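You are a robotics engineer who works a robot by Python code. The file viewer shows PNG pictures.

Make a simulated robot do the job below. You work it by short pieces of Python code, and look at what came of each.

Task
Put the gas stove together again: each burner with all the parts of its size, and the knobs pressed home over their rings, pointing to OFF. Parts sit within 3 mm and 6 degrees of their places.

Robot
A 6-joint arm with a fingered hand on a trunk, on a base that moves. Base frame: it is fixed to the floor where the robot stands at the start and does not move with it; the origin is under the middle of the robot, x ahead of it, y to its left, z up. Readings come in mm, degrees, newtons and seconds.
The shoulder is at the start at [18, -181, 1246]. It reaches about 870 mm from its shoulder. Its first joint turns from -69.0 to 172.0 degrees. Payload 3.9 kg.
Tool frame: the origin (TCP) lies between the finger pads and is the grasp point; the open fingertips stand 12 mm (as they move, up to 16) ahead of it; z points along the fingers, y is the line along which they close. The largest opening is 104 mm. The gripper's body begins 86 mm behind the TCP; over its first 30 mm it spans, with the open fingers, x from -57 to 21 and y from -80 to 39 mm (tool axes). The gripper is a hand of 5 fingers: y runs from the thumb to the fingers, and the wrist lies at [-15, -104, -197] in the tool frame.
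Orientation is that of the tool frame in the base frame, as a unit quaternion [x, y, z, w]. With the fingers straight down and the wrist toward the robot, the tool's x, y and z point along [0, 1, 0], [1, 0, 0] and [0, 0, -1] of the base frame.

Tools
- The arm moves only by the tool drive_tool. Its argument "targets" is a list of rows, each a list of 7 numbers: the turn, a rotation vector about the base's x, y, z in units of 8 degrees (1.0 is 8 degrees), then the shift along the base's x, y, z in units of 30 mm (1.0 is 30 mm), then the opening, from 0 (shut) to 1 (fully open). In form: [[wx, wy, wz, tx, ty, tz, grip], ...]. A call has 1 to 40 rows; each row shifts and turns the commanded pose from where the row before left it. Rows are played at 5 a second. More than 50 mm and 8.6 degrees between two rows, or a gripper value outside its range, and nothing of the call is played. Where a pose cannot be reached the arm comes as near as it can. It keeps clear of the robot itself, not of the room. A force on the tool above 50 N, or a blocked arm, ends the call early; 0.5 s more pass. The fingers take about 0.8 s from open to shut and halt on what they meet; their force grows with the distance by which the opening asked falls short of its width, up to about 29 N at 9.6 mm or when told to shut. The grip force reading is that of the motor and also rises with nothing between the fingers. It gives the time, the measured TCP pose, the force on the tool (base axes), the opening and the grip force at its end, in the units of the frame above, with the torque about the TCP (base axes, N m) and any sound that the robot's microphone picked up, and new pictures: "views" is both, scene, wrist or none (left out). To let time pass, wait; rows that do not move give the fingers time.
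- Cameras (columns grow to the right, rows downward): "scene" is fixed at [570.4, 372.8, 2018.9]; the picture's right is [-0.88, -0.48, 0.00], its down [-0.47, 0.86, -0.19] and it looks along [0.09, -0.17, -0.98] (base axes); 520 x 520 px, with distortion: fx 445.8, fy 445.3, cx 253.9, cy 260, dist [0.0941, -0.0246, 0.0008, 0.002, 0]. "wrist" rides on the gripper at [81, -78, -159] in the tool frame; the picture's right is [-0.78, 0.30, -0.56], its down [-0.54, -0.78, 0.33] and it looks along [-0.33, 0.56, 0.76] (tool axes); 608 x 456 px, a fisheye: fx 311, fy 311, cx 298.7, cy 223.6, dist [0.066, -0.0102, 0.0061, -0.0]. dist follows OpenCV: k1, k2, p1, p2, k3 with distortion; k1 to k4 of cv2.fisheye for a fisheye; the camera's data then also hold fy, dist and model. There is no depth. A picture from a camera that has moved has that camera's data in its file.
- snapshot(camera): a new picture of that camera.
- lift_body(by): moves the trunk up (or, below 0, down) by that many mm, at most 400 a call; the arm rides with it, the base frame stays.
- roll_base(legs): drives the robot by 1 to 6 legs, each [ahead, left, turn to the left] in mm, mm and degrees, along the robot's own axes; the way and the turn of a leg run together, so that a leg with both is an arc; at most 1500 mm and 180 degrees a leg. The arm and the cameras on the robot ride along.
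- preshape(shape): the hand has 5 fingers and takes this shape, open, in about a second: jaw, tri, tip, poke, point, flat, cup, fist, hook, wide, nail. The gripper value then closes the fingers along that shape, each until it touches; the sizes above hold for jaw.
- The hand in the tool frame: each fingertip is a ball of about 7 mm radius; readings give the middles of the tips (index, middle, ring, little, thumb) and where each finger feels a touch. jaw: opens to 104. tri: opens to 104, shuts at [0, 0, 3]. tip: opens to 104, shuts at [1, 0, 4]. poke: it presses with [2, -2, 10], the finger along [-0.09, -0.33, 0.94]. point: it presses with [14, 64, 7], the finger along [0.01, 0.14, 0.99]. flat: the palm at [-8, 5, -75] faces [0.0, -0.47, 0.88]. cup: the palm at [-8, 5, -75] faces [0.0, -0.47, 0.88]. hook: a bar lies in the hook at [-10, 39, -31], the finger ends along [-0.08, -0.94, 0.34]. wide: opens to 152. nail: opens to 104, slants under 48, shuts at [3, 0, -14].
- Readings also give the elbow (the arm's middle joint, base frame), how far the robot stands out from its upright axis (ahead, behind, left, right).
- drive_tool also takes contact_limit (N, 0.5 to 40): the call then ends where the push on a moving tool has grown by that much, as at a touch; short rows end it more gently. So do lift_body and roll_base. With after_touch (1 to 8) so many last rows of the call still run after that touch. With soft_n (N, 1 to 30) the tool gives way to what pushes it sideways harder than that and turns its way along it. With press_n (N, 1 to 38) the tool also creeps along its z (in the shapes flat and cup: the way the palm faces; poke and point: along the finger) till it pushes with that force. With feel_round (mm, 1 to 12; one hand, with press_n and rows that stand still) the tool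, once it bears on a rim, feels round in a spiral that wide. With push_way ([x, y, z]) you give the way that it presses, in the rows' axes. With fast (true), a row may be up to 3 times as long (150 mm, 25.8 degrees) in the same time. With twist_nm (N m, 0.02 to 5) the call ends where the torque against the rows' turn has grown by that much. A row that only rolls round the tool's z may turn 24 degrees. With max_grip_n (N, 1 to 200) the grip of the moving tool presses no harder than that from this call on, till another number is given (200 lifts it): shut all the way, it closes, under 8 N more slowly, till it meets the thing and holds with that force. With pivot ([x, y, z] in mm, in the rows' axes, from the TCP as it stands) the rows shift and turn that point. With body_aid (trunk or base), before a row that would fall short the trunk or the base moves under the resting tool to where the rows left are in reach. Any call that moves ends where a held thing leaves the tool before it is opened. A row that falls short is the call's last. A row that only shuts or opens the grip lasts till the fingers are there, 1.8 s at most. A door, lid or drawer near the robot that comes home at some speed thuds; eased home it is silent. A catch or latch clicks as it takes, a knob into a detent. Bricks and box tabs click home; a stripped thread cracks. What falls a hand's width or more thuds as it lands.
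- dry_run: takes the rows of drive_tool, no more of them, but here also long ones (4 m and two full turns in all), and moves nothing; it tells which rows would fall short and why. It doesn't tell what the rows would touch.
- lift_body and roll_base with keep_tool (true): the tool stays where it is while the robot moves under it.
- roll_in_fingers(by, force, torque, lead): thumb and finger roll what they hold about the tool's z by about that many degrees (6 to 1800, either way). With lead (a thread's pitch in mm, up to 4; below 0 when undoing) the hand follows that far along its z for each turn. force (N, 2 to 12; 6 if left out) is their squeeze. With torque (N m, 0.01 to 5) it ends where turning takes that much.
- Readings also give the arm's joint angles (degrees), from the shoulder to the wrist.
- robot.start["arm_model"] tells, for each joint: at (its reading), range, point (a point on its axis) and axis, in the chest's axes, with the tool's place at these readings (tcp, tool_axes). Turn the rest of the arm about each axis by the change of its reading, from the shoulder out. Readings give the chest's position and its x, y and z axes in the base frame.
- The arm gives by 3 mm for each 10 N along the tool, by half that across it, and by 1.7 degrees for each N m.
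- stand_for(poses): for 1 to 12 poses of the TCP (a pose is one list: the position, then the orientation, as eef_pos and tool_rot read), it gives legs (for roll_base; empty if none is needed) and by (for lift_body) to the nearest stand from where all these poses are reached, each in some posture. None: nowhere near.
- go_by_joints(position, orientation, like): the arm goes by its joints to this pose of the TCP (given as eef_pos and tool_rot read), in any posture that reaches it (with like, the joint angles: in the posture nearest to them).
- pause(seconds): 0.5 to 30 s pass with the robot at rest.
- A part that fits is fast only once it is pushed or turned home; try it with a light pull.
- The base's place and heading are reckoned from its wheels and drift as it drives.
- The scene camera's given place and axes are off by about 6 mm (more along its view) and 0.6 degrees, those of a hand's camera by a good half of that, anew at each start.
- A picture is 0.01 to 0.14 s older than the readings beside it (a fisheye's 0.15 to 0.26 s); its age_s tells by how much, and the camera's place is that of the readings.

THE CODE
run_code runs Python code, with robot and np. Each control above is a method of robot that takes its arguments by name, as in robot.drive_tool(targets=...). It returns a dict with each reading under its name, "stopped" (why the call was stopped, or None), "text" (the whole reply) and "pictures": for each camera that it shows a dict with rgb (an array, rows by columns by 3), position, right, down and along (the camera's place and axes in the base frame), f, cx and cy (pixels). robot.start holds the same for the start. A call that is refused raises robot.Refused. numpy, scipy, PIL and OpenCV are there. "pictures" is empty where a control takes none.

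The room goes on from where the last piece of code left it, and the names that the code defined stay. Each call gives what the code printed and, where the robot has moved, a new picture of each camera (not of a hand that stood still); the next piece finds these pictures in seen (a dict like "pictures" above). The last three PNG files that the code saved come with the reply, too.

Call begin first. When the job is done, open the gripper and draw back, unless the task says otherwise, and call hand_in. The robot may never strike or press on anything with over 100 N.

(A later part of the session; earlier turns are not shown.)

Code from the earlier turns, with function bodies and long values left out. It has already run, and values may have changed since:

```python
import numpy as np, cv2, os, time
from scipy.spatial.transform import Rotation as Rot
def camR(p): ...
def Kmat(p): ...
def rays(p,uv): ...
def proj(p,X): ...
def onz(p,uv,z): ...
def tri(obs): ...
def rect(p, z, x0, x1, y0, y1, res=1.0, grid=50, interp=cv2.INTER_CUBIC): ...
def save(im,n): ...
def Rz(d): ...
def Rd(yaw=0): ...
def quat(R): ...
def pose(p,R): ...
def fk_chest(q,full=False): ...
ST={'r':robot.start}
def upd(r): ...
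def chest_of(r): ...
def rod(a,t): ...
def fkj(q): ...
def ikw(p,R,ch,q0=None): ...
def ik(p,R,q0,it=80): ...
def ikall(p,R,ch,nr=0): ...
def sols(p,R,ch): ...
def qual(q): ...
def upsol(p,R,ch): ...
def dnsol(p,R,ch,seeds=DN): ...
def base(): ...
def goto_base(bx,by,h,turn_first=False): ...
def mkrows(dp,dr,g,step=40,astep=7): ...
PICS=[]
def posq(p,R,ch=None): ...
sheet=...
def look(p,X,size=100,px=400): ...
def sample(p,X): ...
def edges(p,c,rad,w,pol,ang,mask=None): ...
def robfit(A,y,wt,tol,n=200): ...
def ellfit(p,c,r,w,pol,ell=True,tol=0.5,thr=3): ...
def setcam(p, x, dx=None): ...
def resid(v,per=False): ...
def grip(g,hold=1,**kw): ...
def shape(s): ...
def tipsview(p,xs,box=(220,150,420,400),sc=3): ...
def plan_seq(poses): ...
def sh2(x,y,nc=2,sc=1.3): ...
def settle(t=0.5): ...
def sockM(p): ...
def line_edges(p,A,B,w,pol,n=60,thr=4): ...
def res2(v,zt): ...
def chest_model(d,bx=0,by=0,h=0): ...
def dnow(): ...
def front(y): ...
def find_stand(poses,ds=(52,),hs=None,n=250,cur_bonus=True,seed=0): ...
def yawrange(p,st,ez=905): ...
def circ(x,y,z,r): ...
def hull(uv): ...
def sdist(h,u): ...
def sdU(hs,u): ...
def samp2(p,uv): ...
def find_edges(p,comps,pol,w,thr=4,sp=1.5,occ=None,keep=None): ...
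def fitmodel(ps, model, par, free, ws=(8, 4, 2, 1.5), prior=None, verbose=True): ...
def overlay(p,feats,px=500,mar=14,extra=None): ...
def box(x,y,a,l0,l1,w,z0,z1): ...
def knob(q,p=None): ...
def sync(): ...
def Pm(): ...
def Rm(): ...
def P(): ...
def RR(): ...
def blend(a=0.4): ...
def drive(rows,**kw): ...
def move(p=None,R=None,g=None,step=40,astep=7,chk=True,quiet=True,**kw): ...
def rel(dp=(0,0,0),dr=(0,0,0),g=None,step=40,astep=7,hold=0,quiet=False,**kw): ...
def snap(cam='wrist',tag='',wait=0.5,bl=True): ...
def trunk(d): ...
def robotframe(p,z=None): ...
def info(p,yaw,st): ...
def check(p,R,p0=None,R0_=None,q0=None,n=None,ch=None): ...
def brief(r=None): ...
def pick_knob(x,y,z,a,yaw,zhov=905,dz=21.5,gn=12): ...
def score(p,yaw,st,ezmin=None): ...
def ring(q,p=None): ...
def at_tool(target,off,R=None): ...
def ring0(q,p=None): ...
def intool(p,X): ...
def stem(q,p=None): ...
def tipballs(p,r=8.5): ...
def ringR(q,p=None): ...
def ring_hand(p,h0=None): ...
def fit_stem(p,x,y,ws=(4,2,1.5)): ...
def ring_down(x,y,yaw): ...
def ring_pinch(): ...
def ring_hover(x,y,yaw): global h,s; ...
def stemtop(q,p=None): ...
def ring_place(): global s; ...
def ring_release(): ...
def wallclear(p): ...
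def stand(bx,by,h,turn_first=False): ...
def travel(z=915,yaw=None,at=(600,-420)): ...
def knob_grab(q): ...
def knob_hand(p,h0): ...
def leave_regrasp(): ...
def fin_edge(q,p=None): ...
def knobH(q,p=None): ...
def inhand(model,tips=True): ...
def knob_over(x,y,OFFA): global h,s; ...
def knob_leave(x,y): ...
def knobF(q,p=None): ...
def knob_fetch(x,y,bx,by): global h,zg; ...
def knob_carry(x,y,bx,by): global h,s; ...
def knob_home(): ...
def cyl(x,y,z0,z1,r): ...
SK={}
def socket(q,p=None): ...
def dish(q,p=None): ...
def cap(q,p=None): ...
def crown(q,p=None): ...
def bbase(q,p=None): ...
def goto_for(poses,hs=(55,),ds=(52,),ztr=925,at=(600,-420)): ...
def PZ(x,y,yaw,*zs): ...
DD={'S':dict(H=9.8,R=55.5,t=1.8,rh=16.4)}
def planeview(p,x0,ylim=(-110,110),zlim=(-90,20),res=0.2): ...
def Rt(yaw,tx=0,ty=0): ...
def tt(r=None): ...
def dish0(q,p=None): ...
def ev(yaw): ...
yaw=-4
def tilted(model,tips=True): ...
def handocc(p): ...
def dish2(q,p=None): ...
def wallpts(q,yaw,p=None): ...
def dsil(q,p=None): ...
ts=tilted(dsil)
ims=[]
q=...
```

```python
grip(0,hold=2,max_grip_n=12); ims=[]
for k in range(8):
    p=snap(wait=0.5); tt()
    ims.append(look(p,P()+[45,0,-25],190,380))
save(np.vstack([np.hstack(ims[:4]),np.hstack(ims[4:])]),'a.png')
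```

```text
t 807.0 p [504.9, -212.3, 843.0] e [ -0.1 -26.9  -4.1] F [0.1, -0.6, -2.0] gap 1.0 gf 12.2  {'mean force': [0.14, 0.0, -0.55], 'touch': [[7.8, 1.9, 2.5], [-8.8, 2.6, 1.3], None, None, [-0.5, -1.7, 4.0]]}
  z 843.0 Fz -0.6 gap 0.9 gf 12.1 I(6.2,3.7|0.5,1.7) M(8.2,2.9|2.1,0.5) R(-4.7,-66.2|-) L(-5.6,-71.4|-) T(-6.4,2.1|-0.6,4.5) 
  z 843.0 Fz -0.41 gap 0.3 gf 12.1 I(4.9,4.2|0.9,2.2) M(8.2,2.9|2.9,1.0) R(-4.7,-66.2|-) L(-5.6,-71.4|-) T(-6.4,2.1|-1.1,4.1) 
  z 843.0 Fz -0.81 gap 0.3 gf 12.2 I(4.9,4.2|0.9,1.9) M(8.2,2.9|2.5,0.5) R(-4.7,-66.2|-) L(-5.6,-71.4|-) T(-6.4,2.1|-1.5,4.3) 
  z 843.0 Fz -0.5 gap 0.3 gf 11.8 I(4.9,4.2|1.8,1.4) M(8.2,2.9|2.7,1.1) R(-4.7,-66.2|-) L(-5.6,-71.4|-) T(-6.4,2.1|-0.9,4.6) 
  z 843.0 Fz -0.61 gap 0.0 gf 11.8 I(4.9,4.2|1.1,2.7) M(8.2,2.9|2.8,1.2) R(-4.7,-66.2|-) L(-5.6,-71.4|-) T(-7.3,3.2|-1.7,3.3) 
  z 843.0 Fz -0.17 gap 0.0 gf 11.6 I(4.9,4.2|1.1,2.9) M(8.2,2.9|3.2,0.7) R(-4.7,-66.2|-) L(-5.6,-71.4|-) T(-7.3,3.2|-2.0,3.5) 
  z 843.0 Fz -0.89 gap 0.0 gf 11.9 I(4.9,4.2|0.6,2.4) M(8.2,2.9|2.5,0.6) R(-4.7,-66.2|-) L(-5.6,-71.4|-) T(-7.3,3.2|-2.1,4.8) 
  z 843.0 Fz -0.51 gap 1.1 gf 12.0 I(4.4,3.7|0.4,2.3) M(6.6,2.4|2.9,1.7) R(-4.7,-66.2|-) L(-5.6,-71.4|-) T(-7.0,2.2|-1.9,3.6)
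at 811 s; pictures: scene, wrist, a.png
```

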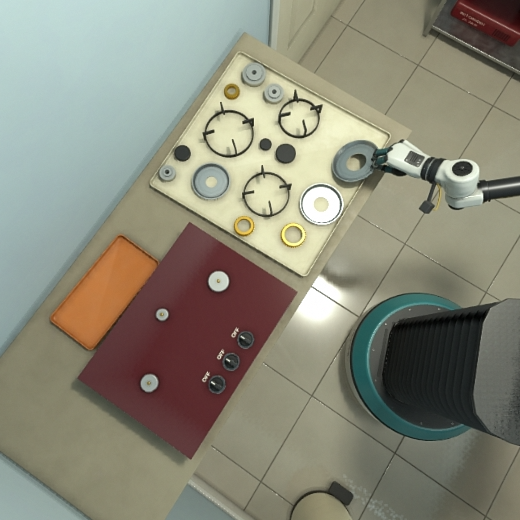

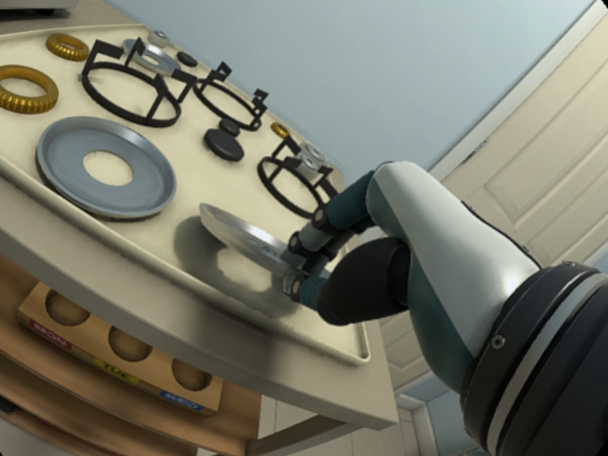

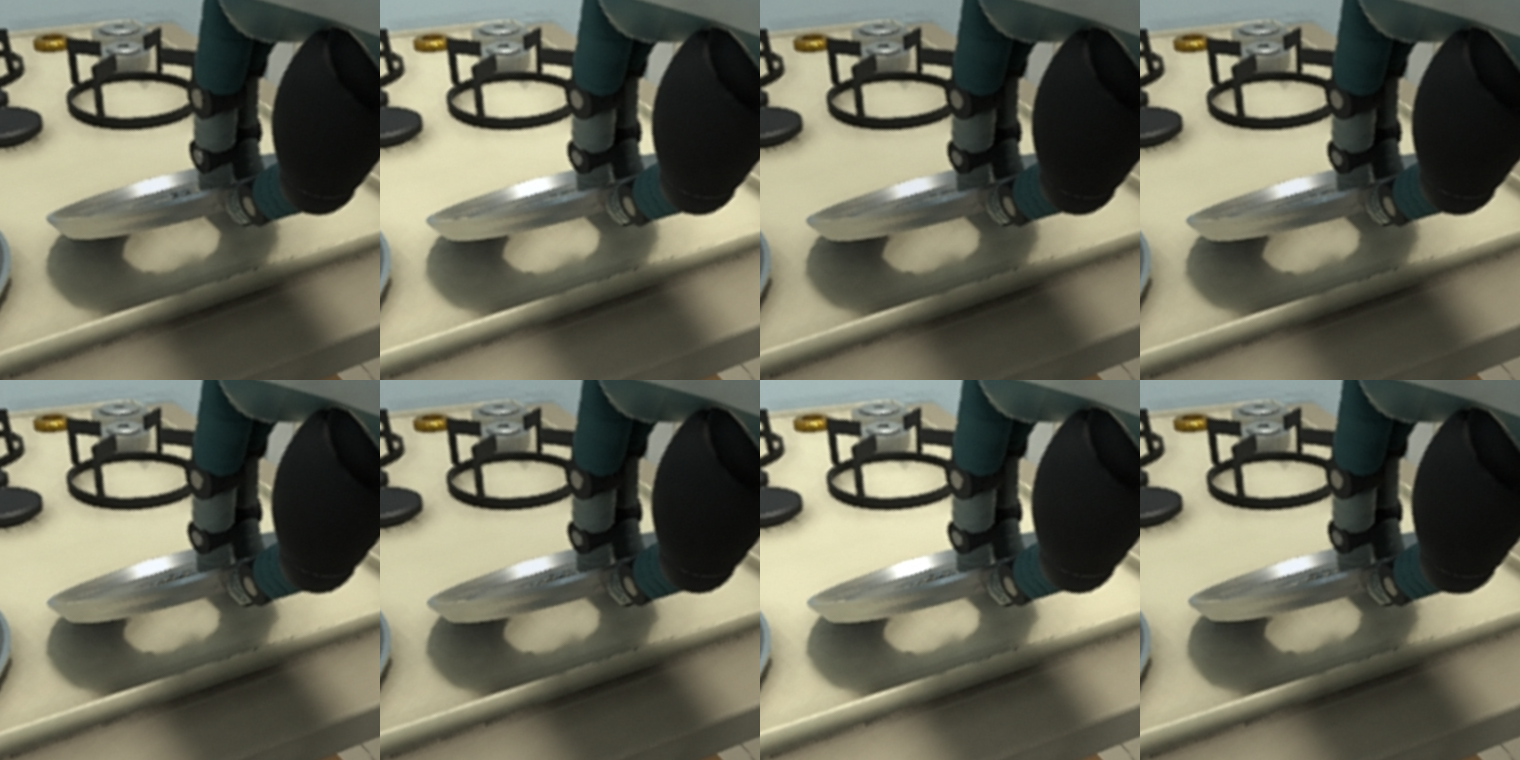

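```python
R3=Rt(yaw,-10); m0=P()+RR()@[0,0,3]
move(at_tool(m0+20*ev(yaw)+[0,0,27],[0,0,3],R3),R3,step=2.5,astep=1.5); ims=[]
p=snap(); tt(); ims.append(look(p,P()+[35,0,-40],200,380))
for k in range(3):
    rel([1,0,4],step=1.5,quiet=True); p=snap(); tt(); ims.append(look(p,P()+[35,0,-40],200,380))
    if not ST['r'].get('touch'): break
for k in range(4):
    p=snap(wait=0.7); tt(); ims.append(look(p,P()+[35,0,-40],200,380))
save(sheet(ims,4) if False else np.vstack([np.hstack(ims[:4]),np.hstack(ims[-4:])]),'a.png')
```

```text
z 869.2 Fz -0.72 gap 1.1 gf 11.6 I(4.4,3.7|0.5,2.2) M(6.6,2.4|3.4,0.8) R(-4.7,-66.2|-) L(-5.6,-71.4|-) T(-7.0,2.2|-2.4,4.7) 
  z 873.5 Fz -0.69 gap 0.3 gf 11.9 I(4.9,4.4|1.0,2.8) M(6.6,2.4|2.5,0.9) R(-4.7,-66.2|-) L(-5.6,-71.4|-) T(-6.5,2.2|-0.1,4.0) 
  z 876.7 Fz -1.07 gap 0.3 gf 12.0 I(4.9,4.4|0.9,3.5) M(6.6,2.4|3.1,1.8) R(-4.7,-66.2|-) L(-5.6,-71.4|-) T(-6.5,2.2|-1.4,3.9) 
  z 881.2 Fz -0.59 gap 0.3 gf 11.5 I(6.0,3.6|0.9,3.0) M(6.6,2.4|3.3,1.6) R(-4.7,-66.2|-) L(-5.6,-71.4|-) T(-6.5,2.2|-1.8,3.7) 
  z 881.1 Fz -0.63 gap 0.3 gf 12.7 I(5.6,3.4|1.2,3.1) M(6.6,2.4|3.0,0.6) R(-4.7,-66.2|-) L(-5.6,-71.4|-) T(-6.5,2.2|-1.0,5.1) 
  z 881.1 Fz -0.42 gap 0.3 gf 12.0 I(5.6,3.4|0.9,2.7) M(6.6,2.4|2.7,0.8) R(-4.7,-66.2|-) L(-5.6,-71.4|-) T(-6.5,2.2|-0.7,4.5) 
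  z 881.1 Fz -0.65 gap 0.3 gf 11.9 I(5.6,3.4|1.5,3.7) M(6.6,2.4|3.5,0.9) R(-4.7,-66.2|-) L(-5.6,-71.4|-) T(-6.5,2.2|-0.6,4.0) 
  z 881.1 Fz -0.68 gap 0.3 gf 11.7 I(5.6,3.4|1.5,2.7) M(6.6,2.4|2.8,0.3) R(-4.7,-66.2|-) L(-5.6,-71.4|-) T(-6.5,2.2|-1.1,4.4)
at 822 s; pictures: scene, wrist, a.png
```

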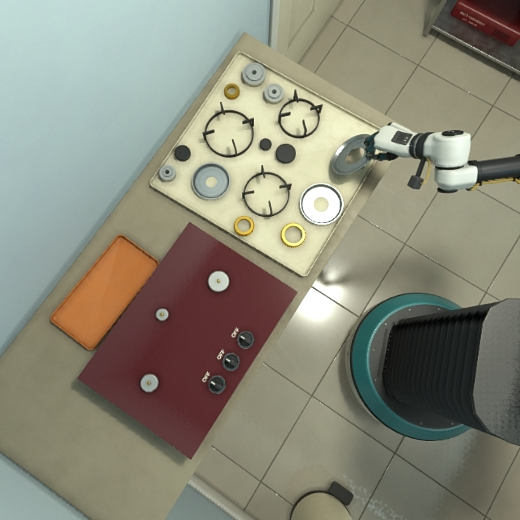

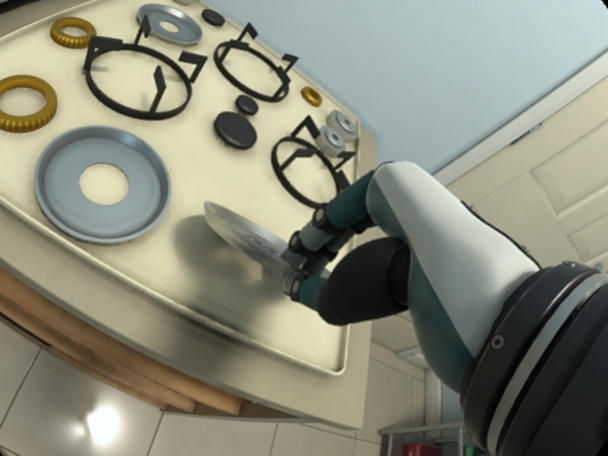

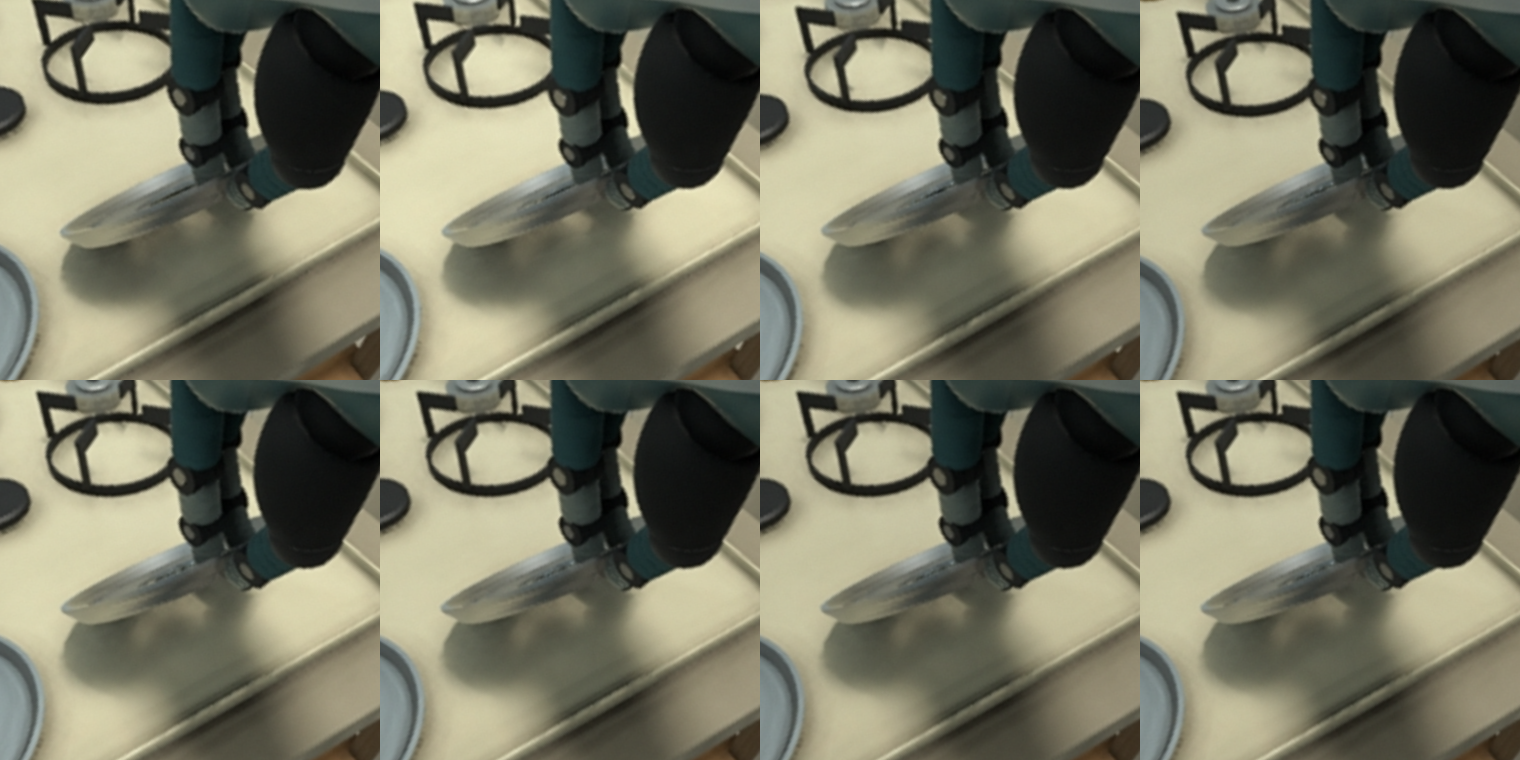

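```python
import time
t0=time.time()
def inpinch(model):
    # par: pinch point (px,py,pz) in the tool = top of the wall; droop dr (about tool x), sw (about dish normal), ro (about the radial line)
    def frame(q):
        A=Rot.from_euler('x',-q['dr'],degrees=True).as_matrix()   # placeholder, fixed below
        e=np.array([0,np.cos(np.radians(q['dr'])),np.sin(np.radians(q['dr']))]); n=np.array([0,e[2],-e[1]]); l=np.cross(n,e)
        M=np.c_[e,l,n]@Rot.from_euler('zx',[q['sw'],q['ro']],degrees=True).as_matrix()
        return M,np.array([q['px'],q['py'],q['pz']])+M@[q['R'],0,-q['H']]
    def m(q,p):
        M,c=frame(q); tr=lambda X:(X@M.T+c)@p['R'].T+p['tcp']; out=[]
        for f in model(dict(q,x=0,y=0,z=0),p):
            g=dict(f); g['c']=[tr(X) for X in f['c']]; g['occ']=handocc(p); out.append(g)
        return out
    m.frame=frame
    return m
hp=inpinch(dsil)
h=dict(DD['L'],px=0,py=3,pz=1,dr=54,sw=0,ro=0); ims=[]
for p in (PICS[-8],PICS[-5],PICS[-1]):
    h=fitmodel([p],hp,h,['dr','sw','ro','py','pz'],ws=(5,3,1.5),prior=dict(py=1,pz=1,sw=10,ro=10)); ims.append(overlay(p,hp(h,p),px=500,mar=25))
    M,c=hp.frame(h); X=(circ(0,0,0,61)@M.T+c)@p['R'].T+p['tcp']; print('lowest',X[:,2].min().round(1),'centre',(c@p['R'].T+p['tcp']).round(1))
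save(np.hstack(ims),'a.png')
C=np.array([729,288,849.])
for y_ in (20,35,50):
    e=ev(y_)
    poses=[(C-32*e+[0,0,130],Rt(y_,-10)),(C-32*e+[0,0,92],Rt(y_,-10)),(C-60*e+[0,0,45],Rt(y_,-15)),(C-66*e+[0,0,16],Rt(y_,-15))]
    for st in ([-48,118.6,40,52],[-48,118.6,50,52],[0,118.6,45,52],[30,150,50,52]):
        print(y_,st,[info(p_,R_,st) for p_,R_ in poses])
print(time.time()-t0)
```

```text
{'dr': 54.36, 'sw': 2.32, 'ro': -4.41, 'py': 3.69, 'pz': 0.62, 'frac': 0.52, 'rms': 0.22}
lowest 772.1 centre [ 570.6 -214.9  814.7]
{'dr': 54.47, 'sw': 1.38, 'ro': -4.27, 'py': 3.75, 'pz': 0.52, 'frac': 0.52, 'rms': 0.17}
lowest 783.8 centre [ 574.7 -216.3  826.3]
{'dr': 54.3, 'sw': 1.25, 'ro': -3.33, 'py': 3.83, 'pz': 0.43, 'frac': 0.5, 'rms': 0.22}
lowest 784.2 centre [ 575.4 -216.3  826.5]
20 [-48, 118.6, 40, 52] [((34, 126), [331, 113, 993]), ((34, 126), [321, 106, 977]), ((33, 135), [280, 77, 931]), ((33, 133), [268, 71, 921])]
20 [-48, 118.6, 50, 52] [((31, 111), [360, 74, 980]), ((36, 115), [348, 66, 966]), ((45, 120), [312, 25, 930]), ((49, 125), [300, 19, 921])]
20 [0, 118.6, 45, 52] [((26, 123), [370, 92, 958]), ((31, 127), [356, 82, 943]), ((38, 126), [312, 48, 906]), ((37, 129), [297, 41, 898])]
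20 [30, 150, 50, 52] [((22, 78), [416, 39, 954]), ((28, 85), [400, 29, 940]), ((29, 86), [356, -9, 915]), ((31, 95), [339, -13, 907])]
35 [-48, 118.6, 40, 52] [((35, 120), [347, 81, 998]), ((40, 121), [337, 75, 983]), ((42, 137), [302, 33, 939]), ((42, 135), [291, 26, 929])]
35 [-48, 118.6, 50, 52] [((36, 99), [374, 32, 993]), ((41, 104), [363, 25, 979]), ((47, 105), [333, -31, 955]), ((49, 111), [322, -36, 946])]
35 [0, 118.6, 45, 52] [((29, 111), [389, 46, 966]), ((34, 117), [375, 38, 951]), ((40, 114), [338, -13, 922]), ((42, 119), [324, -20, 914])]
35 [30, 150, 50, 52] [((30, 58), [437, -38, 996]), ((32, 67), [422, -40, 979]), ((28, 58), [392, -96, 982]), ((30, 68), [376, -95, 967])]
50 [-48, 118.6, 40, 52] [((35, 104), [366, 59, 1015]), ((40, 104), [356, 53, 1000]), ((49, 114), [328, 2, 960]), ((49, 112), [318, -4, 951])]
50 [-48, 118.6, 50, 52] [((39, 89), [388, 8, 1014]), ((44, 92), [379, 3, 1000]), ((52, 89), [354, -63, 988]), ((53, 91), [345, -66, 979])]
50 [0, 118.6, 45, 52] [((33, 103), [407, 11, 984]), ((38, 109), [394, 5, 970]), ((43, 105), [365, -59, 952]), ((44, 111), [354, -64, 944])]
50 [30, 150, 50, 52] [((33, 44), [450, -86, 1050]), ((35, 54), [438, -83, 1028]), ((32, 26), [425, -142, 1076]), ((34, 42), [410, -138, 1044])]
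0.5183846950531006
at 822 s; pictures: a.png
```

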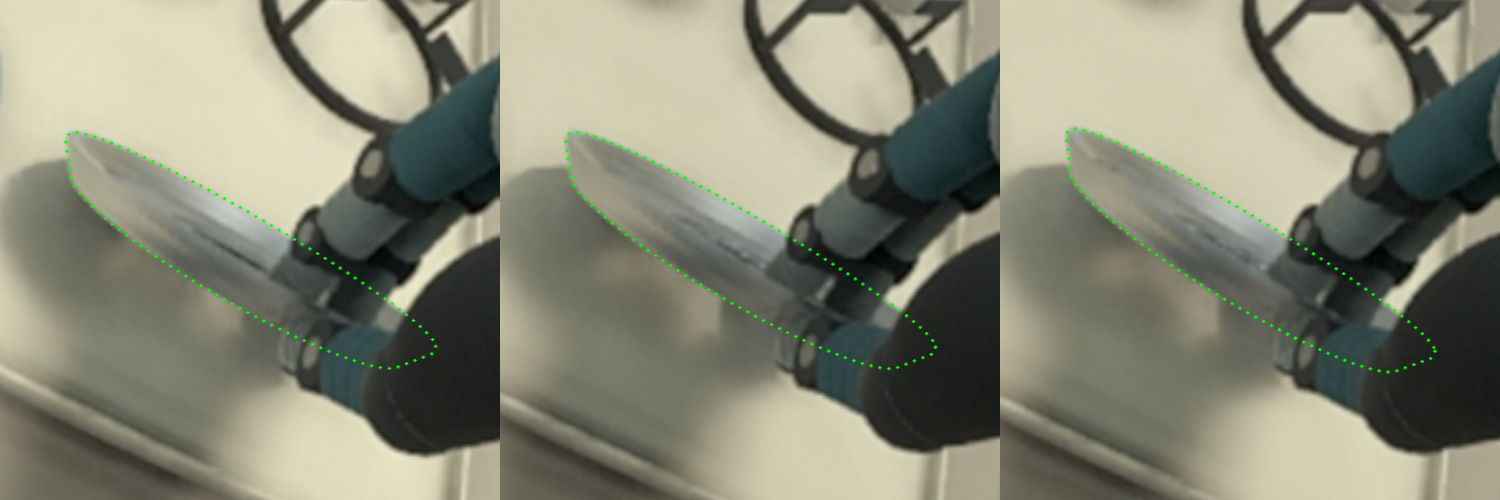

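```python
def plan_seqR(poses):
    q=None;p0=None;Ra=None;allok=True
    for p,R in poses:
        ok,info_,q=check(np.array(p,float),R,p0,Ra,q); print(np.round(p),ok,info_,q.round(0)); p0=np.array(p,float);Ra=R; allok&=ok
    return allok
y_=20; e=ev(y_)
seq=[([535,-214,930],Rt(-4,-10)),([600,30,935],Rt(15,-10)),([630,70,980],Rt(y_,-10)),(C-32*e+[0,0,131],Rt(y_,-10)),(C-32*e+[0,0,92],Rt(y_,-10)),(C-60*e+[0,0,45],Rt(y_,-15)),(C-66*e+[0,0,16],Rt(y_,-15))]
plan_seqR(seq)
rows=[];p0=P();Ra=RR()
for p_,R_ in seq:
    p_=np.array(p_,float); rows.append([*(np.degrees(Rot.from_matrix(R_@Ra.T).as_rotvec())/8),*((p_-p0)/30),0.]); p0=p_;Ra=R_
print(robot.dry_run(targets=[[float(v) for v in r] for r in rows])['text'])
```

```text
[ 535 -214  930] False (2, 2, np.float64(4.152550443619759)) [ -7.  73.   0. 116.  33. -56.  56.]
[600  30 935] True (28, 43, 238) [ 36.   5.   0. 101.   4. -86.   1.]
[630  70 980] True (24, 131, 202) [ 46.   1.   0.  93.   4. -88.  -3.]
[699. 277. 980.] True (6, 64, 183) [ 70. -17.   0.  40. -15. -60.  10.]
[699. 277. 941.] True (6, 59, 187) [ 68. -17.   0.  37. -16. -55.  11.]
[673. 267. 894.] True (4, 79, 207) [ 53. -19.   0.  54. -19. -52.   8.]
[667. 265. 865.] True (4, 88, 236) [ 50. -19.   0.  53. -20. -49.   8.]
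would fall short: row 1, 7 (row 1: the arm can't take that pose from this posture; short by 10.0 mm and 0.0 degrees; the last pose is in reach with the trunk moved by 50.0 mm; with body_aid the robot looks for a place from which the rows are in reach)
fingertips at the last pose, as now bent (base frame): [[670.0, 275.0, 863.0], [676.0, 259.0, 865.0], [655.0, 235.0, 929.0], [656.0, 222.0, 933.0], [661.0, 263.0, 862.0]]
at 822 s; pictures: scene, wrist
```

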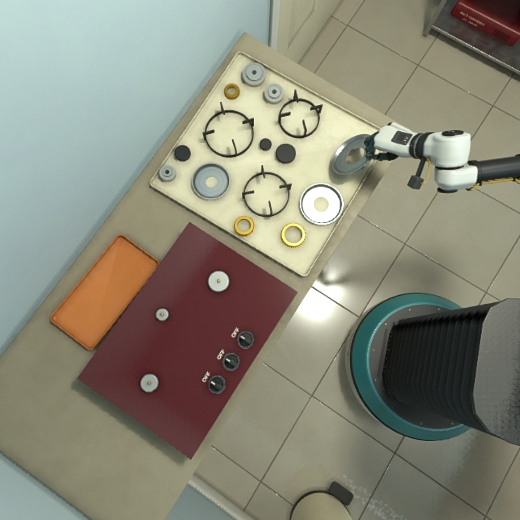

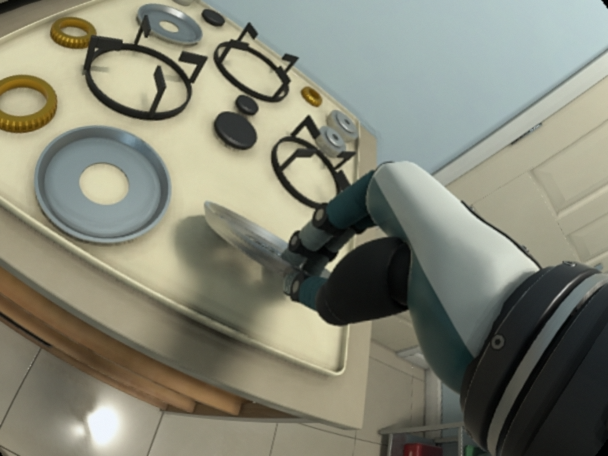

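```python
seq=[([570,-200,900],Rt(-4,-10)),([610,-160,935],Rt(2,-10)),([655,-60,985],Rt(10,-10))]
assert plan_seqR(seq)
for p_,R_ in seq:
    move(p_,R_,step=9,astep=2); 
    tt()
    assert ST['r'].get('touch') and ST['r']['touch'][4]
p=snap()
h=fitmodel([p],hp,h,['dr','sw','ro','py','pz'],ws=(5,3,1.5),prior=dict(py=1,pz=1,sw=10,ro=10))
save(overlay(p,hp(h,p),px=500,mar=25),'a.png')
```

```text
[ 570 -200  900] True (33, 58, 298) [ 12.  47.   0. 107.  25. -69.  33.]
[ 610 -160  935] True (38, 82, 245) [ 27.  37.   0. 101.  25. -77.  18.]
[655 -60 985] True (30, 105, 183) [ 45.  19.   0.  91.  15. -85.   4.]
  z 900.1 Fz -1.5 gap 0.1 gf 12.2 I(6.5,5.0|1.1,3.7) M(6.6,2.4|2.7,1.2) R(-4.7,-66.2|-) L(-5.6,-71.4|-) T(-6.5,2.2|-1.7,4.1) 
  z 936.5 Fz -0.9 gap 0.1 gf 11.5 I(6.5,5.0|1.4,3.3) M(6.6,2.4|2.7,0.8) R(-4.7,-66.2|-) L(-5.6,-71.4|-) T(-6.5,2.2|-0.6,3.8) 
  z 987.3 Fz -0.4 gap 0.1 gf 11.3 I(6.5,5.0|2.5,2.5) M(6.6,2.4|3.6,1.0) R(-4.7,-66.2|-) L(-5.6,-71.4|-) T(-6.5,2.2|-0.3,4.2) 
{'dr': 54.09, 'sw': 0.08, 'ro': -2.87, 'py': 3.88, 'pz': 0.22, 'frac': 0.51, 'rms': 0.19}
at 831 s; pictures: scene, wrist, a.png
```

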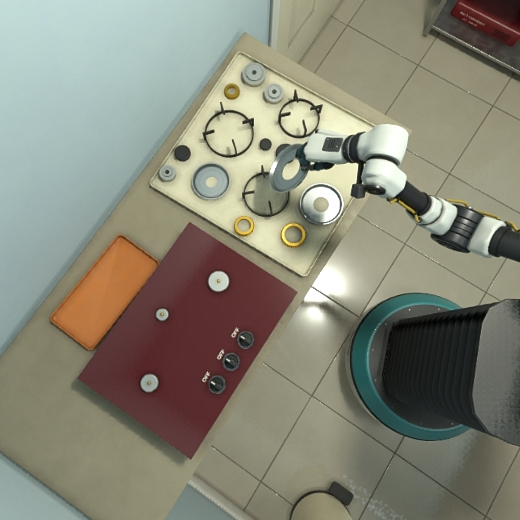

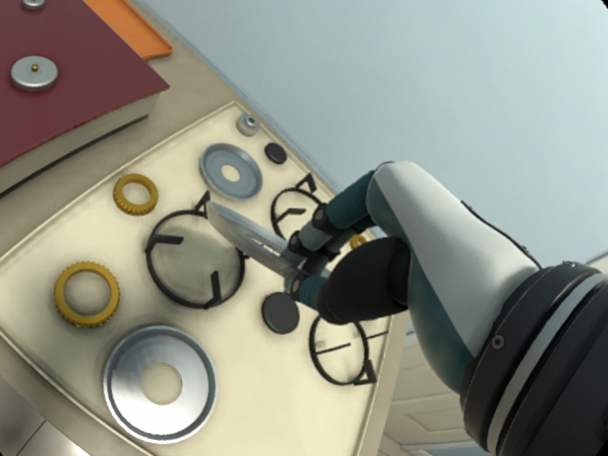

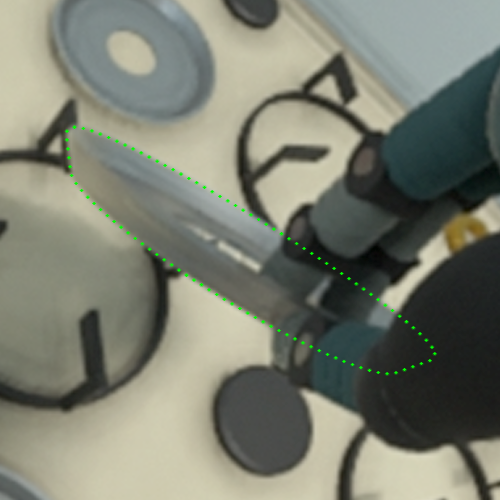

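```python
print(SK)
b=base()
stand(b[0],b[1],40,True); brief(); tt()
p=snap()
h=fitmodel([p],hp,h,['dr','sw','ro','py','pz'],ws=(5,3,1.5),prior=dict(py=1,pz=1,sw=10,ro=10))
sk=fitmodel([p],socket,dict(x=729,y=288,z=849,r=27.3,h=9,hj=4.5,rj=3.7),['x','y'],ws=(12,6,3,1.5))
save(np.hstack([overlay(p,hp(h,p),px=500,mar=25),overlay(p,socket(sk),px=500,mar=25)]),'a.png')
```

```text
{'L': {'x': np.float64(728.0119011694208), 'y': np.float64(288.8027147055783), 'z': 849.0, 'r': np.float64(27.111724957297618), 'h': np.float64(11.431167210478122), 'hj': np.float64(5.528127362882275), 'rj': 3.7, 'frac': np.float64(0.5430711610486891), 'rms': np.float64(0.47239376895595225)}, 'M': {'x': np.float64(749.6639053680891), 'y': np.float64(594.7107643636385), 'z': 849.0, 'r': np.float64(21.63609238519915), 'h': np.float64(8.220789342541238), 'hj': np.float64(4.729889007288348), 'rj': 3.7, 'frac': np.float64(0.7612293144208038), 'rms': np.float64(0.4503765847011712)}, 'S': {'x': np.float64(814.0344915687496), 'y': np.float64(434.8367435199148), 'z': 849.0, 'r': np.float64(15.60484815003376), 'h': np.float64(7.365834500965345), 'hj': np.float64(5.205185500768783), 'rj': 3.7, 'frac': np.float64(0.652542372881356), 'rms': np.float64(0.24228410639993467)}}
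base [-47.8 113.9  40. ] t 832.4 p [663.8, 254.2, 986.5] e [-0.1 -9.6 35.3] F [-0.4, -0.2, -0.9] gap 0.1 gf 12.2  {'touch': [[8.4, 2.3, 3.1], [-9.6, 2.8, 1.3], None, None, [-1.0, -1.4, 4.3]]}
t 832.9 p [663.8, 254.5, 986.4] e [-0.1 -9.6 35.3] F [0.2, -0.5, -0.7] gap 0.1 gf 12.2  {'mean force': [-0.04, 0.15, -0.66], 'touch': [[8.8, 2.0, 2.6], [-9.0, 3.1, 0.5], None, None, [-0.7, -1.0, 4.2]]}
  z 986.4 Fz -0.66 gap 0.1 gf 12.2 I(6.5,5.0|2.0,2.6) M(6.6,2.4|3.1,0.5) R(-4.7,-66.2|-) L(-5.6,-71.4|-) T(-6.5,2.2|-1.0,4.2) 
{'dr': 53.93, 'sw': -0.82, 'ro': -3.07, 'py': 3.77, 'pz': 0.29, 'frac': 0.42, 'rms': 0.22}
{'x': 726.37, 'y': 284.59, 'frac': 0.65, 'rms': 0.45}
at 833 s; pictures: scene, wrist, a.png
```

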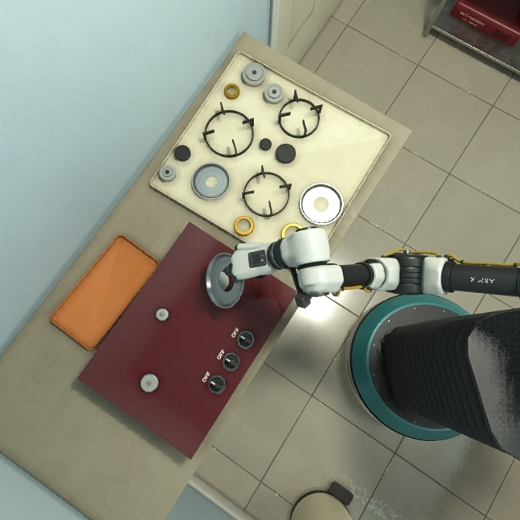

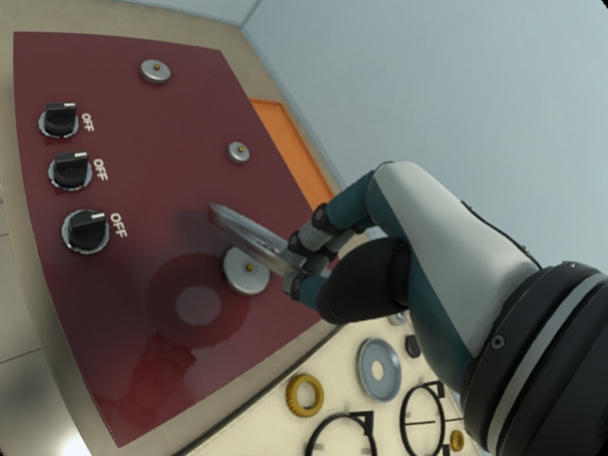

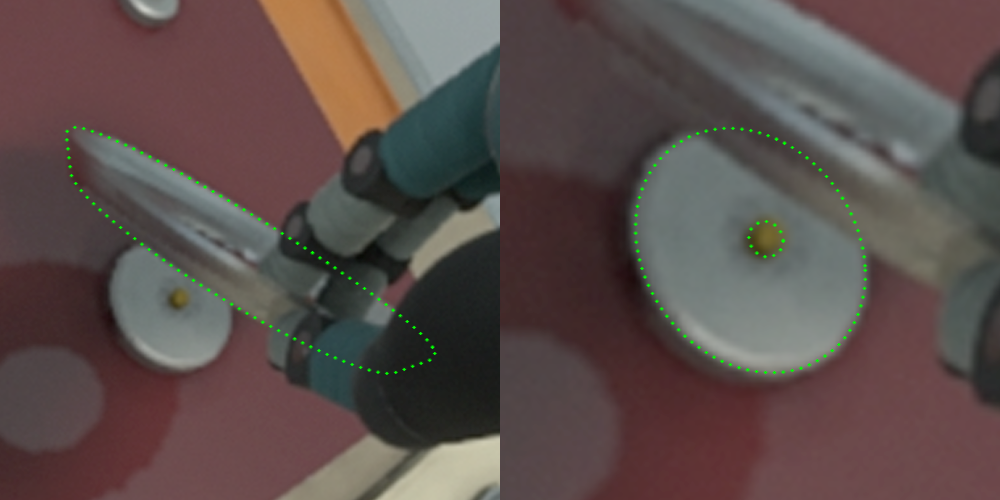

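```python
def dish_tcp(C,yaw,phi,tilt,D,off=(0,3.5,0.4),dz=0):
    e=ev(yaw); F=np.array(C,float)+(D['R']-7)*e; L=2*D['R']-7; s,c=np.sin(np.radians(phi)),np.cos(np.radians(phi))
    top=F-(L*c-D['H']*s)*e+[0,0,L*s+D['H']*c+dz]; R=Rt(yaw,tilt)
    return at_tool(top,off,R),R
def dish_world(h,p):
    M,c=hp.frame(h); Mw=p['R']@M; cw=p['R']@c+p['tcp']; n=Mw[:,2]
    rv=np.cross([0,0,1],n); rv=rv/np.linalg.norm(rv)*np.degrees(np.arccos(n[2]))
    d=np.array([n[0],n[1],0]); d/=np.linalg.norm(d); dd=d*n[2]-np.array([0,0,1])*np.hypot(n[0],n[1])
    F=cw+(h['R']-7)*dd
    return dict(c=cw,phi=np.degrees(np.arccos(n[2])),dir=np.degrees(np.arctan2(n[1],n[0])),F=F,flat=F-(h['R']-7)*d)
print(dish_world(h,p))
C=np.array([sk['x'],sk['y'],849.]); yaw=35
t_,R_=dish_tcp(C,yaw,44,-10,DD['L'],dz=30); move(t_,R_,step=9,astep=2)
t_,R_=dish_tcp(C,yaw,44,-10,DD['L'],dz=8); move(t_,R_,step=6,astep=2)
p=snap(); tt()
h=fitmodel([p],hp,h,['dr','sw','ro','py','pz'],ws=(5,3,1.5),prior=dict(py=1,pz=1,sw=10,ro=10))
def occd(model,h):
    return lambda q,p:[dict(f,occ=hp(h,p)[0]['c']+handocc(p)) for f in model(q,p)]
sk2=fitmodel([p],occd(socket,h),sk,['x','y'],ws=(6,3,1.5))
print(dish_world(h,p))
save(overlay(p,hp(h,p)+socket(sk2),px=800,mar=25),'a.png')
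```

```text
{'c': array([701.77, 279.32, 931.56]), 'phi': np.float64(44.42081631287448), 'dir': np.float64(39.725766738301274), 'F': array([735.45, 307.3 , 888.65]), 'flat': array([688.3 , 268.12, 888.65])}
  z 953.6 Fz -0.55 gap 0.1 gf 11.7 I(5.6,4.4|2.9,2.9) M(6.9,4.6|2.2,1.9) R(-4.7,-66.2|-) L(-5.6,-71.4|-) T(-6.5,2.2|-0.9,4.2) 
{'dr': 54.69, 'sw': 3.02, 'ro': -1.85, 'py': 3.48, 'pz': 0.51, 'frac': 0.53, 'rms': 0.21}
{'x': 726.5, 'y': 284.77, 'frac': 0.89, 'rms': 0.43}
{'c': array([738.62, 296.08, 898.69]), 'phi': np.float64(44.67337788066724), 'dir': np.float64(37.54936322289007), 'F': array([773.18, 322.65, 855.59]), 'flat': array([724.58, 285.29, 855.59])}
at 837 s; pictures: scene, wrist, a.png
```

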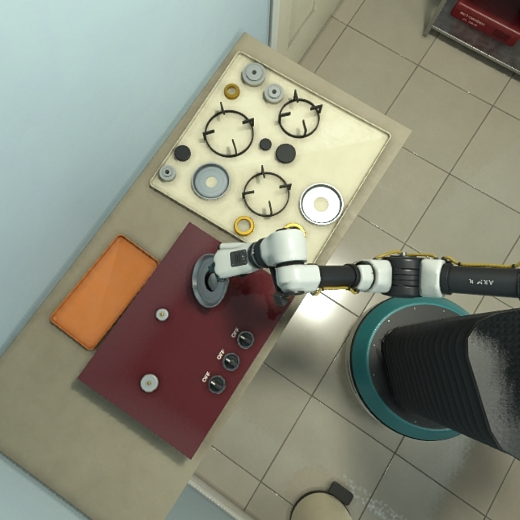

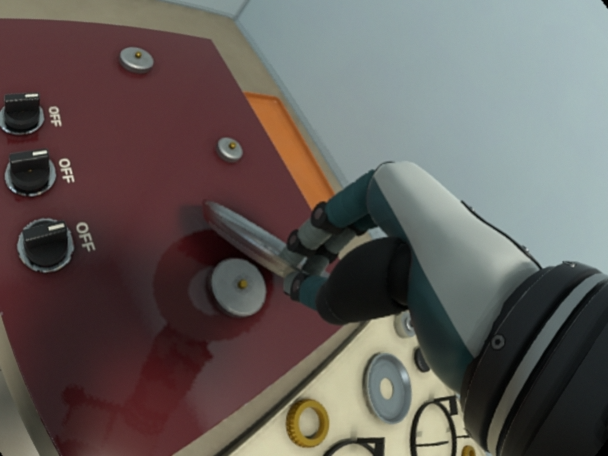

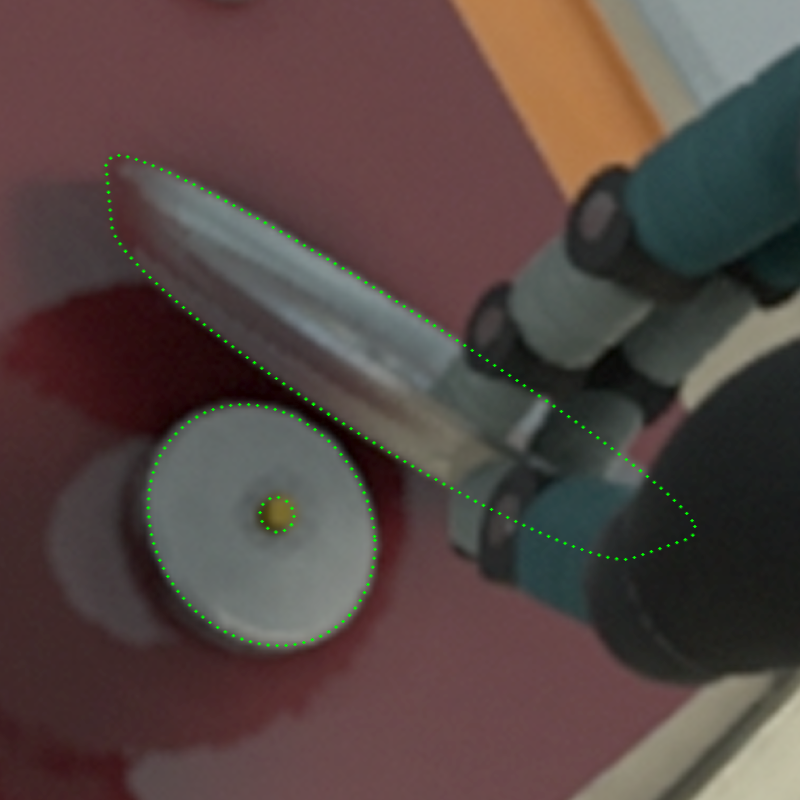

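```python
C=np.array([sk2['x'],sk2['y'],849.])+[1.0,-0.3,0]
for phi,tl in ((44,-10),(37,-10),(30,-11),(24,-12),(19,-13)):
    t_,R_=dish_tcp(C,yaw,phi,tl,DD['L'],dz=0.5); move(t_,R_,step=3.5,astep=2); tt()
p=snap(); tt()
def dishS(q,p=None):
    x,y,z=q['x'],q['y'],q['z']
    return [dict(c=[np.vstack([circ(x,y,z+q['H'],q['R']-0.3),circ(x,y,z+q['H']-1.2,q['R']),circ(x,y,z,q['R']-7)])],pol=None,thr=3),dict(c=[circ(x,y,z+q['t'],q['rh'])],pol=None,thr=3,keep=None)]
h2=fitmodel([p],hp,dict(h,dr=32),['dr','sw','ro','py','pz'],ws=(6,3,1.5),prior=dict(py=1,pz=1,sw=10,ro=10))
print(dish_world(h2,p))
hpS=inpinch(dishS)
a=overlay(p,hpS(h2,p)+socket(sk2),px=800,mar=15)
save(np.hstack([a,look(p,C+[0,0,15],160,800)]),'a.png')
```

```text
z 946.7 Fz -0.8 gap 0.1 gf 11.7 I(5.6,4.4|1.7,2.5) M(6.5,3.6|3.1,2.4) R(-4.7,-66.2|-) L(-5.6,-71.4|-) T(-6.5,2.2|-1.2,4.3) 
  z 934.7 Fz -0.9 gap 0.1 gf 12.3 I(5.6,4.4|3.0,2.4) M(6.5,3.2|2.9,2.2) R(-4.7,-66.2|-) L(-5.6,-71.4|-) T(-5.6,2.0|-0.9,3.9) 
  z 923.2 Fz -0.6 gap 0.1 gf 11.9 I(5.6,4.4|1.1,3.3) M(6.5,3.2|1.8,1.4) R(-4.7,-66.2|-) L(-5.6,-71.4|-) T(-6.0,2.7|-2.0,2.9) 
  z 911.7 Fz -0.6 gap 0.1 gf 12.5 I(5.6,4.4|1.2,4.6) M(6.3,2.9|0.8,3.1) R(-4.7,-66.2|-) L(-5.6,-71.4|-) T(-6.8,3.5|-0.3,2.8) 
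  z 901.8 Fz 0.0 gap 0.1 gf 12.2 I(5.6,4.4|1.1,3.8) M(6.3,2.9|2.4,5.7) R(-4.7,-66.2|-) L(-5.6,-71.4|-) T(-6.9,2.7|-2.4,2.1) 
  z 901.6 Fz -0.06 gap 0.1 gf 12.1 I(5.6,4.1|1.6,3.6) M(6.3,2.9|2.8,6.0) R(-4.7,-66.2|-) L(-5.6,-71.4|-) T(-6.9,2.7|-1.2,1.7) 
{'dr': 33.2, 'sw': 0.58, 'ro': 0.1, 'py': 0.56, 'pz': 0.64, 'frac': 0.48, 'rms': 0.25}
{'c': array([726.06, 284.93, 867.37]), 'phi': np.float64(20.268136391719842), 'dir': np.float64(34.941953910741034), 'F': array([773.2 , 317.87, 846.13]), 'flat': array([722.95, 282.76, 846.13])}
at 843 s; pictures: scene, wrist, a.png
```

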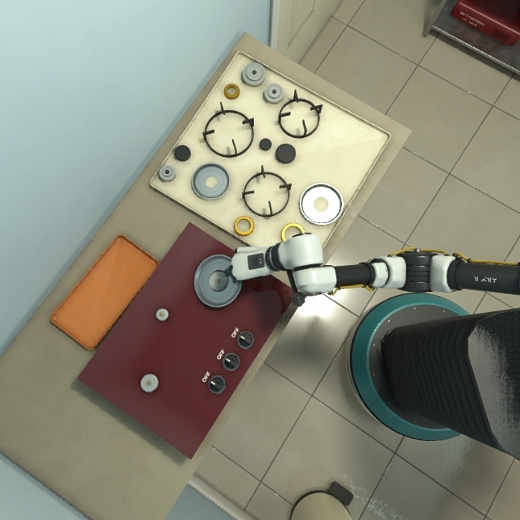

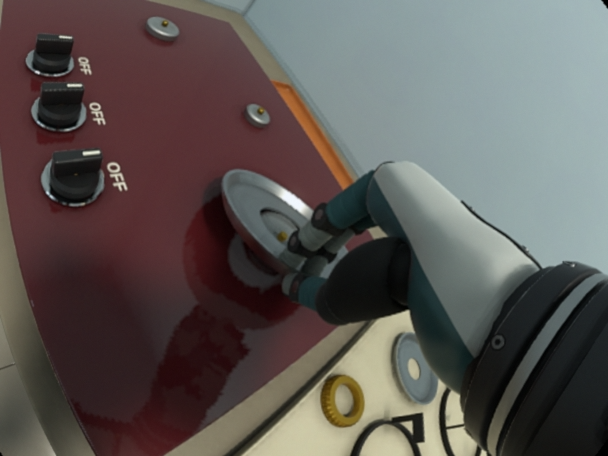

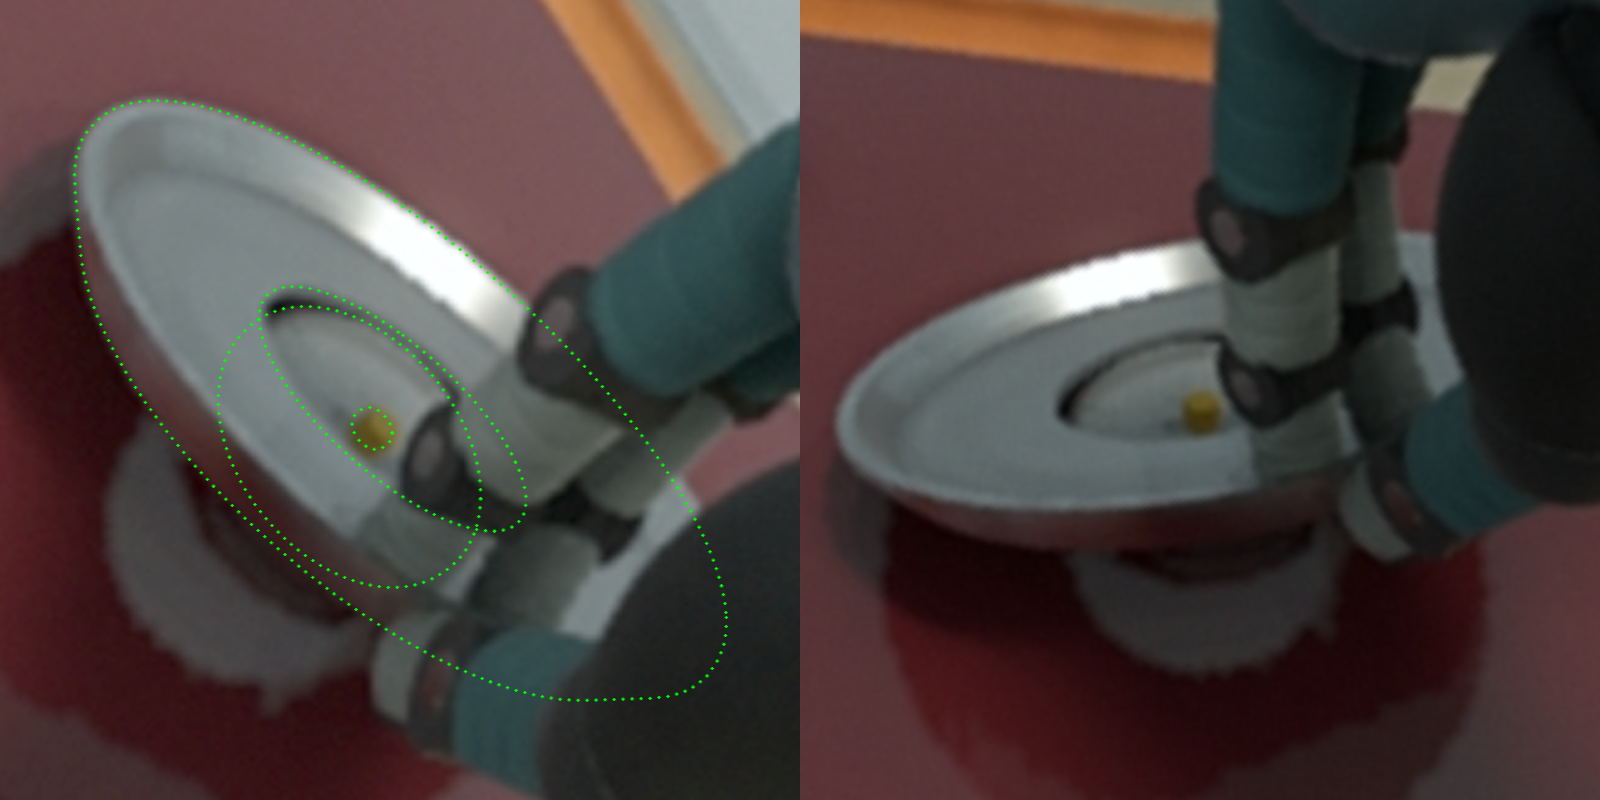

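```python
def leaning(model,z0):
    # par fx,fy = centre when flat; phi tilt; dir = direction of the low edge
    def m(q,p):
        d=ev(q['dir']); F=np.array([q['fx'],q['fy'],z0+q.get('dz',0)])+(q['R']-7)*d
        Rm_=Rot.from_rotvec(np.cross([0,0,1],d)*q['phi'],degrees=True).as_matrix()
        tr=lambda X:(X-(q['R']-7)*d)@Rm_.T+F; out=[]
        for f in model(dict(q,x=0,y=0,z=0),p):
            g=dict(f); g['c']=[tr(X) for X in f['c']]; g['occ']=handocc(p); out.append(g)
        return out
    return m
def dishT(q,p=None):
    x,y,z=q['x'],q['y'],q['z']
    return [dict(c=[circ(x,y,z+q['H']-0.3,q['R'])],pol=np.array([0,-1.,-0.3]),thr=3),dict(c=[circ(x,y,z+q['t'],q['rh'])],pol=np.array([.4,.4,.4]),thr=3)]
ld=leaning(dishT,849)
w=fitmodel([p],ld,dict(DD['L'],fx=725,fy=284,phi=19,dir=35),['fx','fy','phi','dir'],ws=(5,3,1.5))
w2=fitmodel([p],ld,dict(w,dz=0),['fx','fy','phi','dir','dz'],ws=(3,1.5))
sk3=fitmodel([p],lambda q,p:socket(q)[1:],sk2,['x','y'],ws=(4,2,1.5))
save(overlay(p,ld(w,p)+socket(sk3),px=1000,mar=15),'a.png')
```

```text
{'fx': 720.26, 'fy': 280.91, 'phi': 20.94, 'dir': 35.82, 'frac': 0.49, 'rms': 0.24}
{'fx': 719.58, 'fy': 280.56, 'phi': 21.02, 'dir': 35.86, 'dz': 0.57, 'frac': 0.48, 'rms': 0.24}
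{'x': 727.54, 'y': 284.09, 'frac': 0.72, 'rms': 0.17}
at 843 s; pictures: a.png
```

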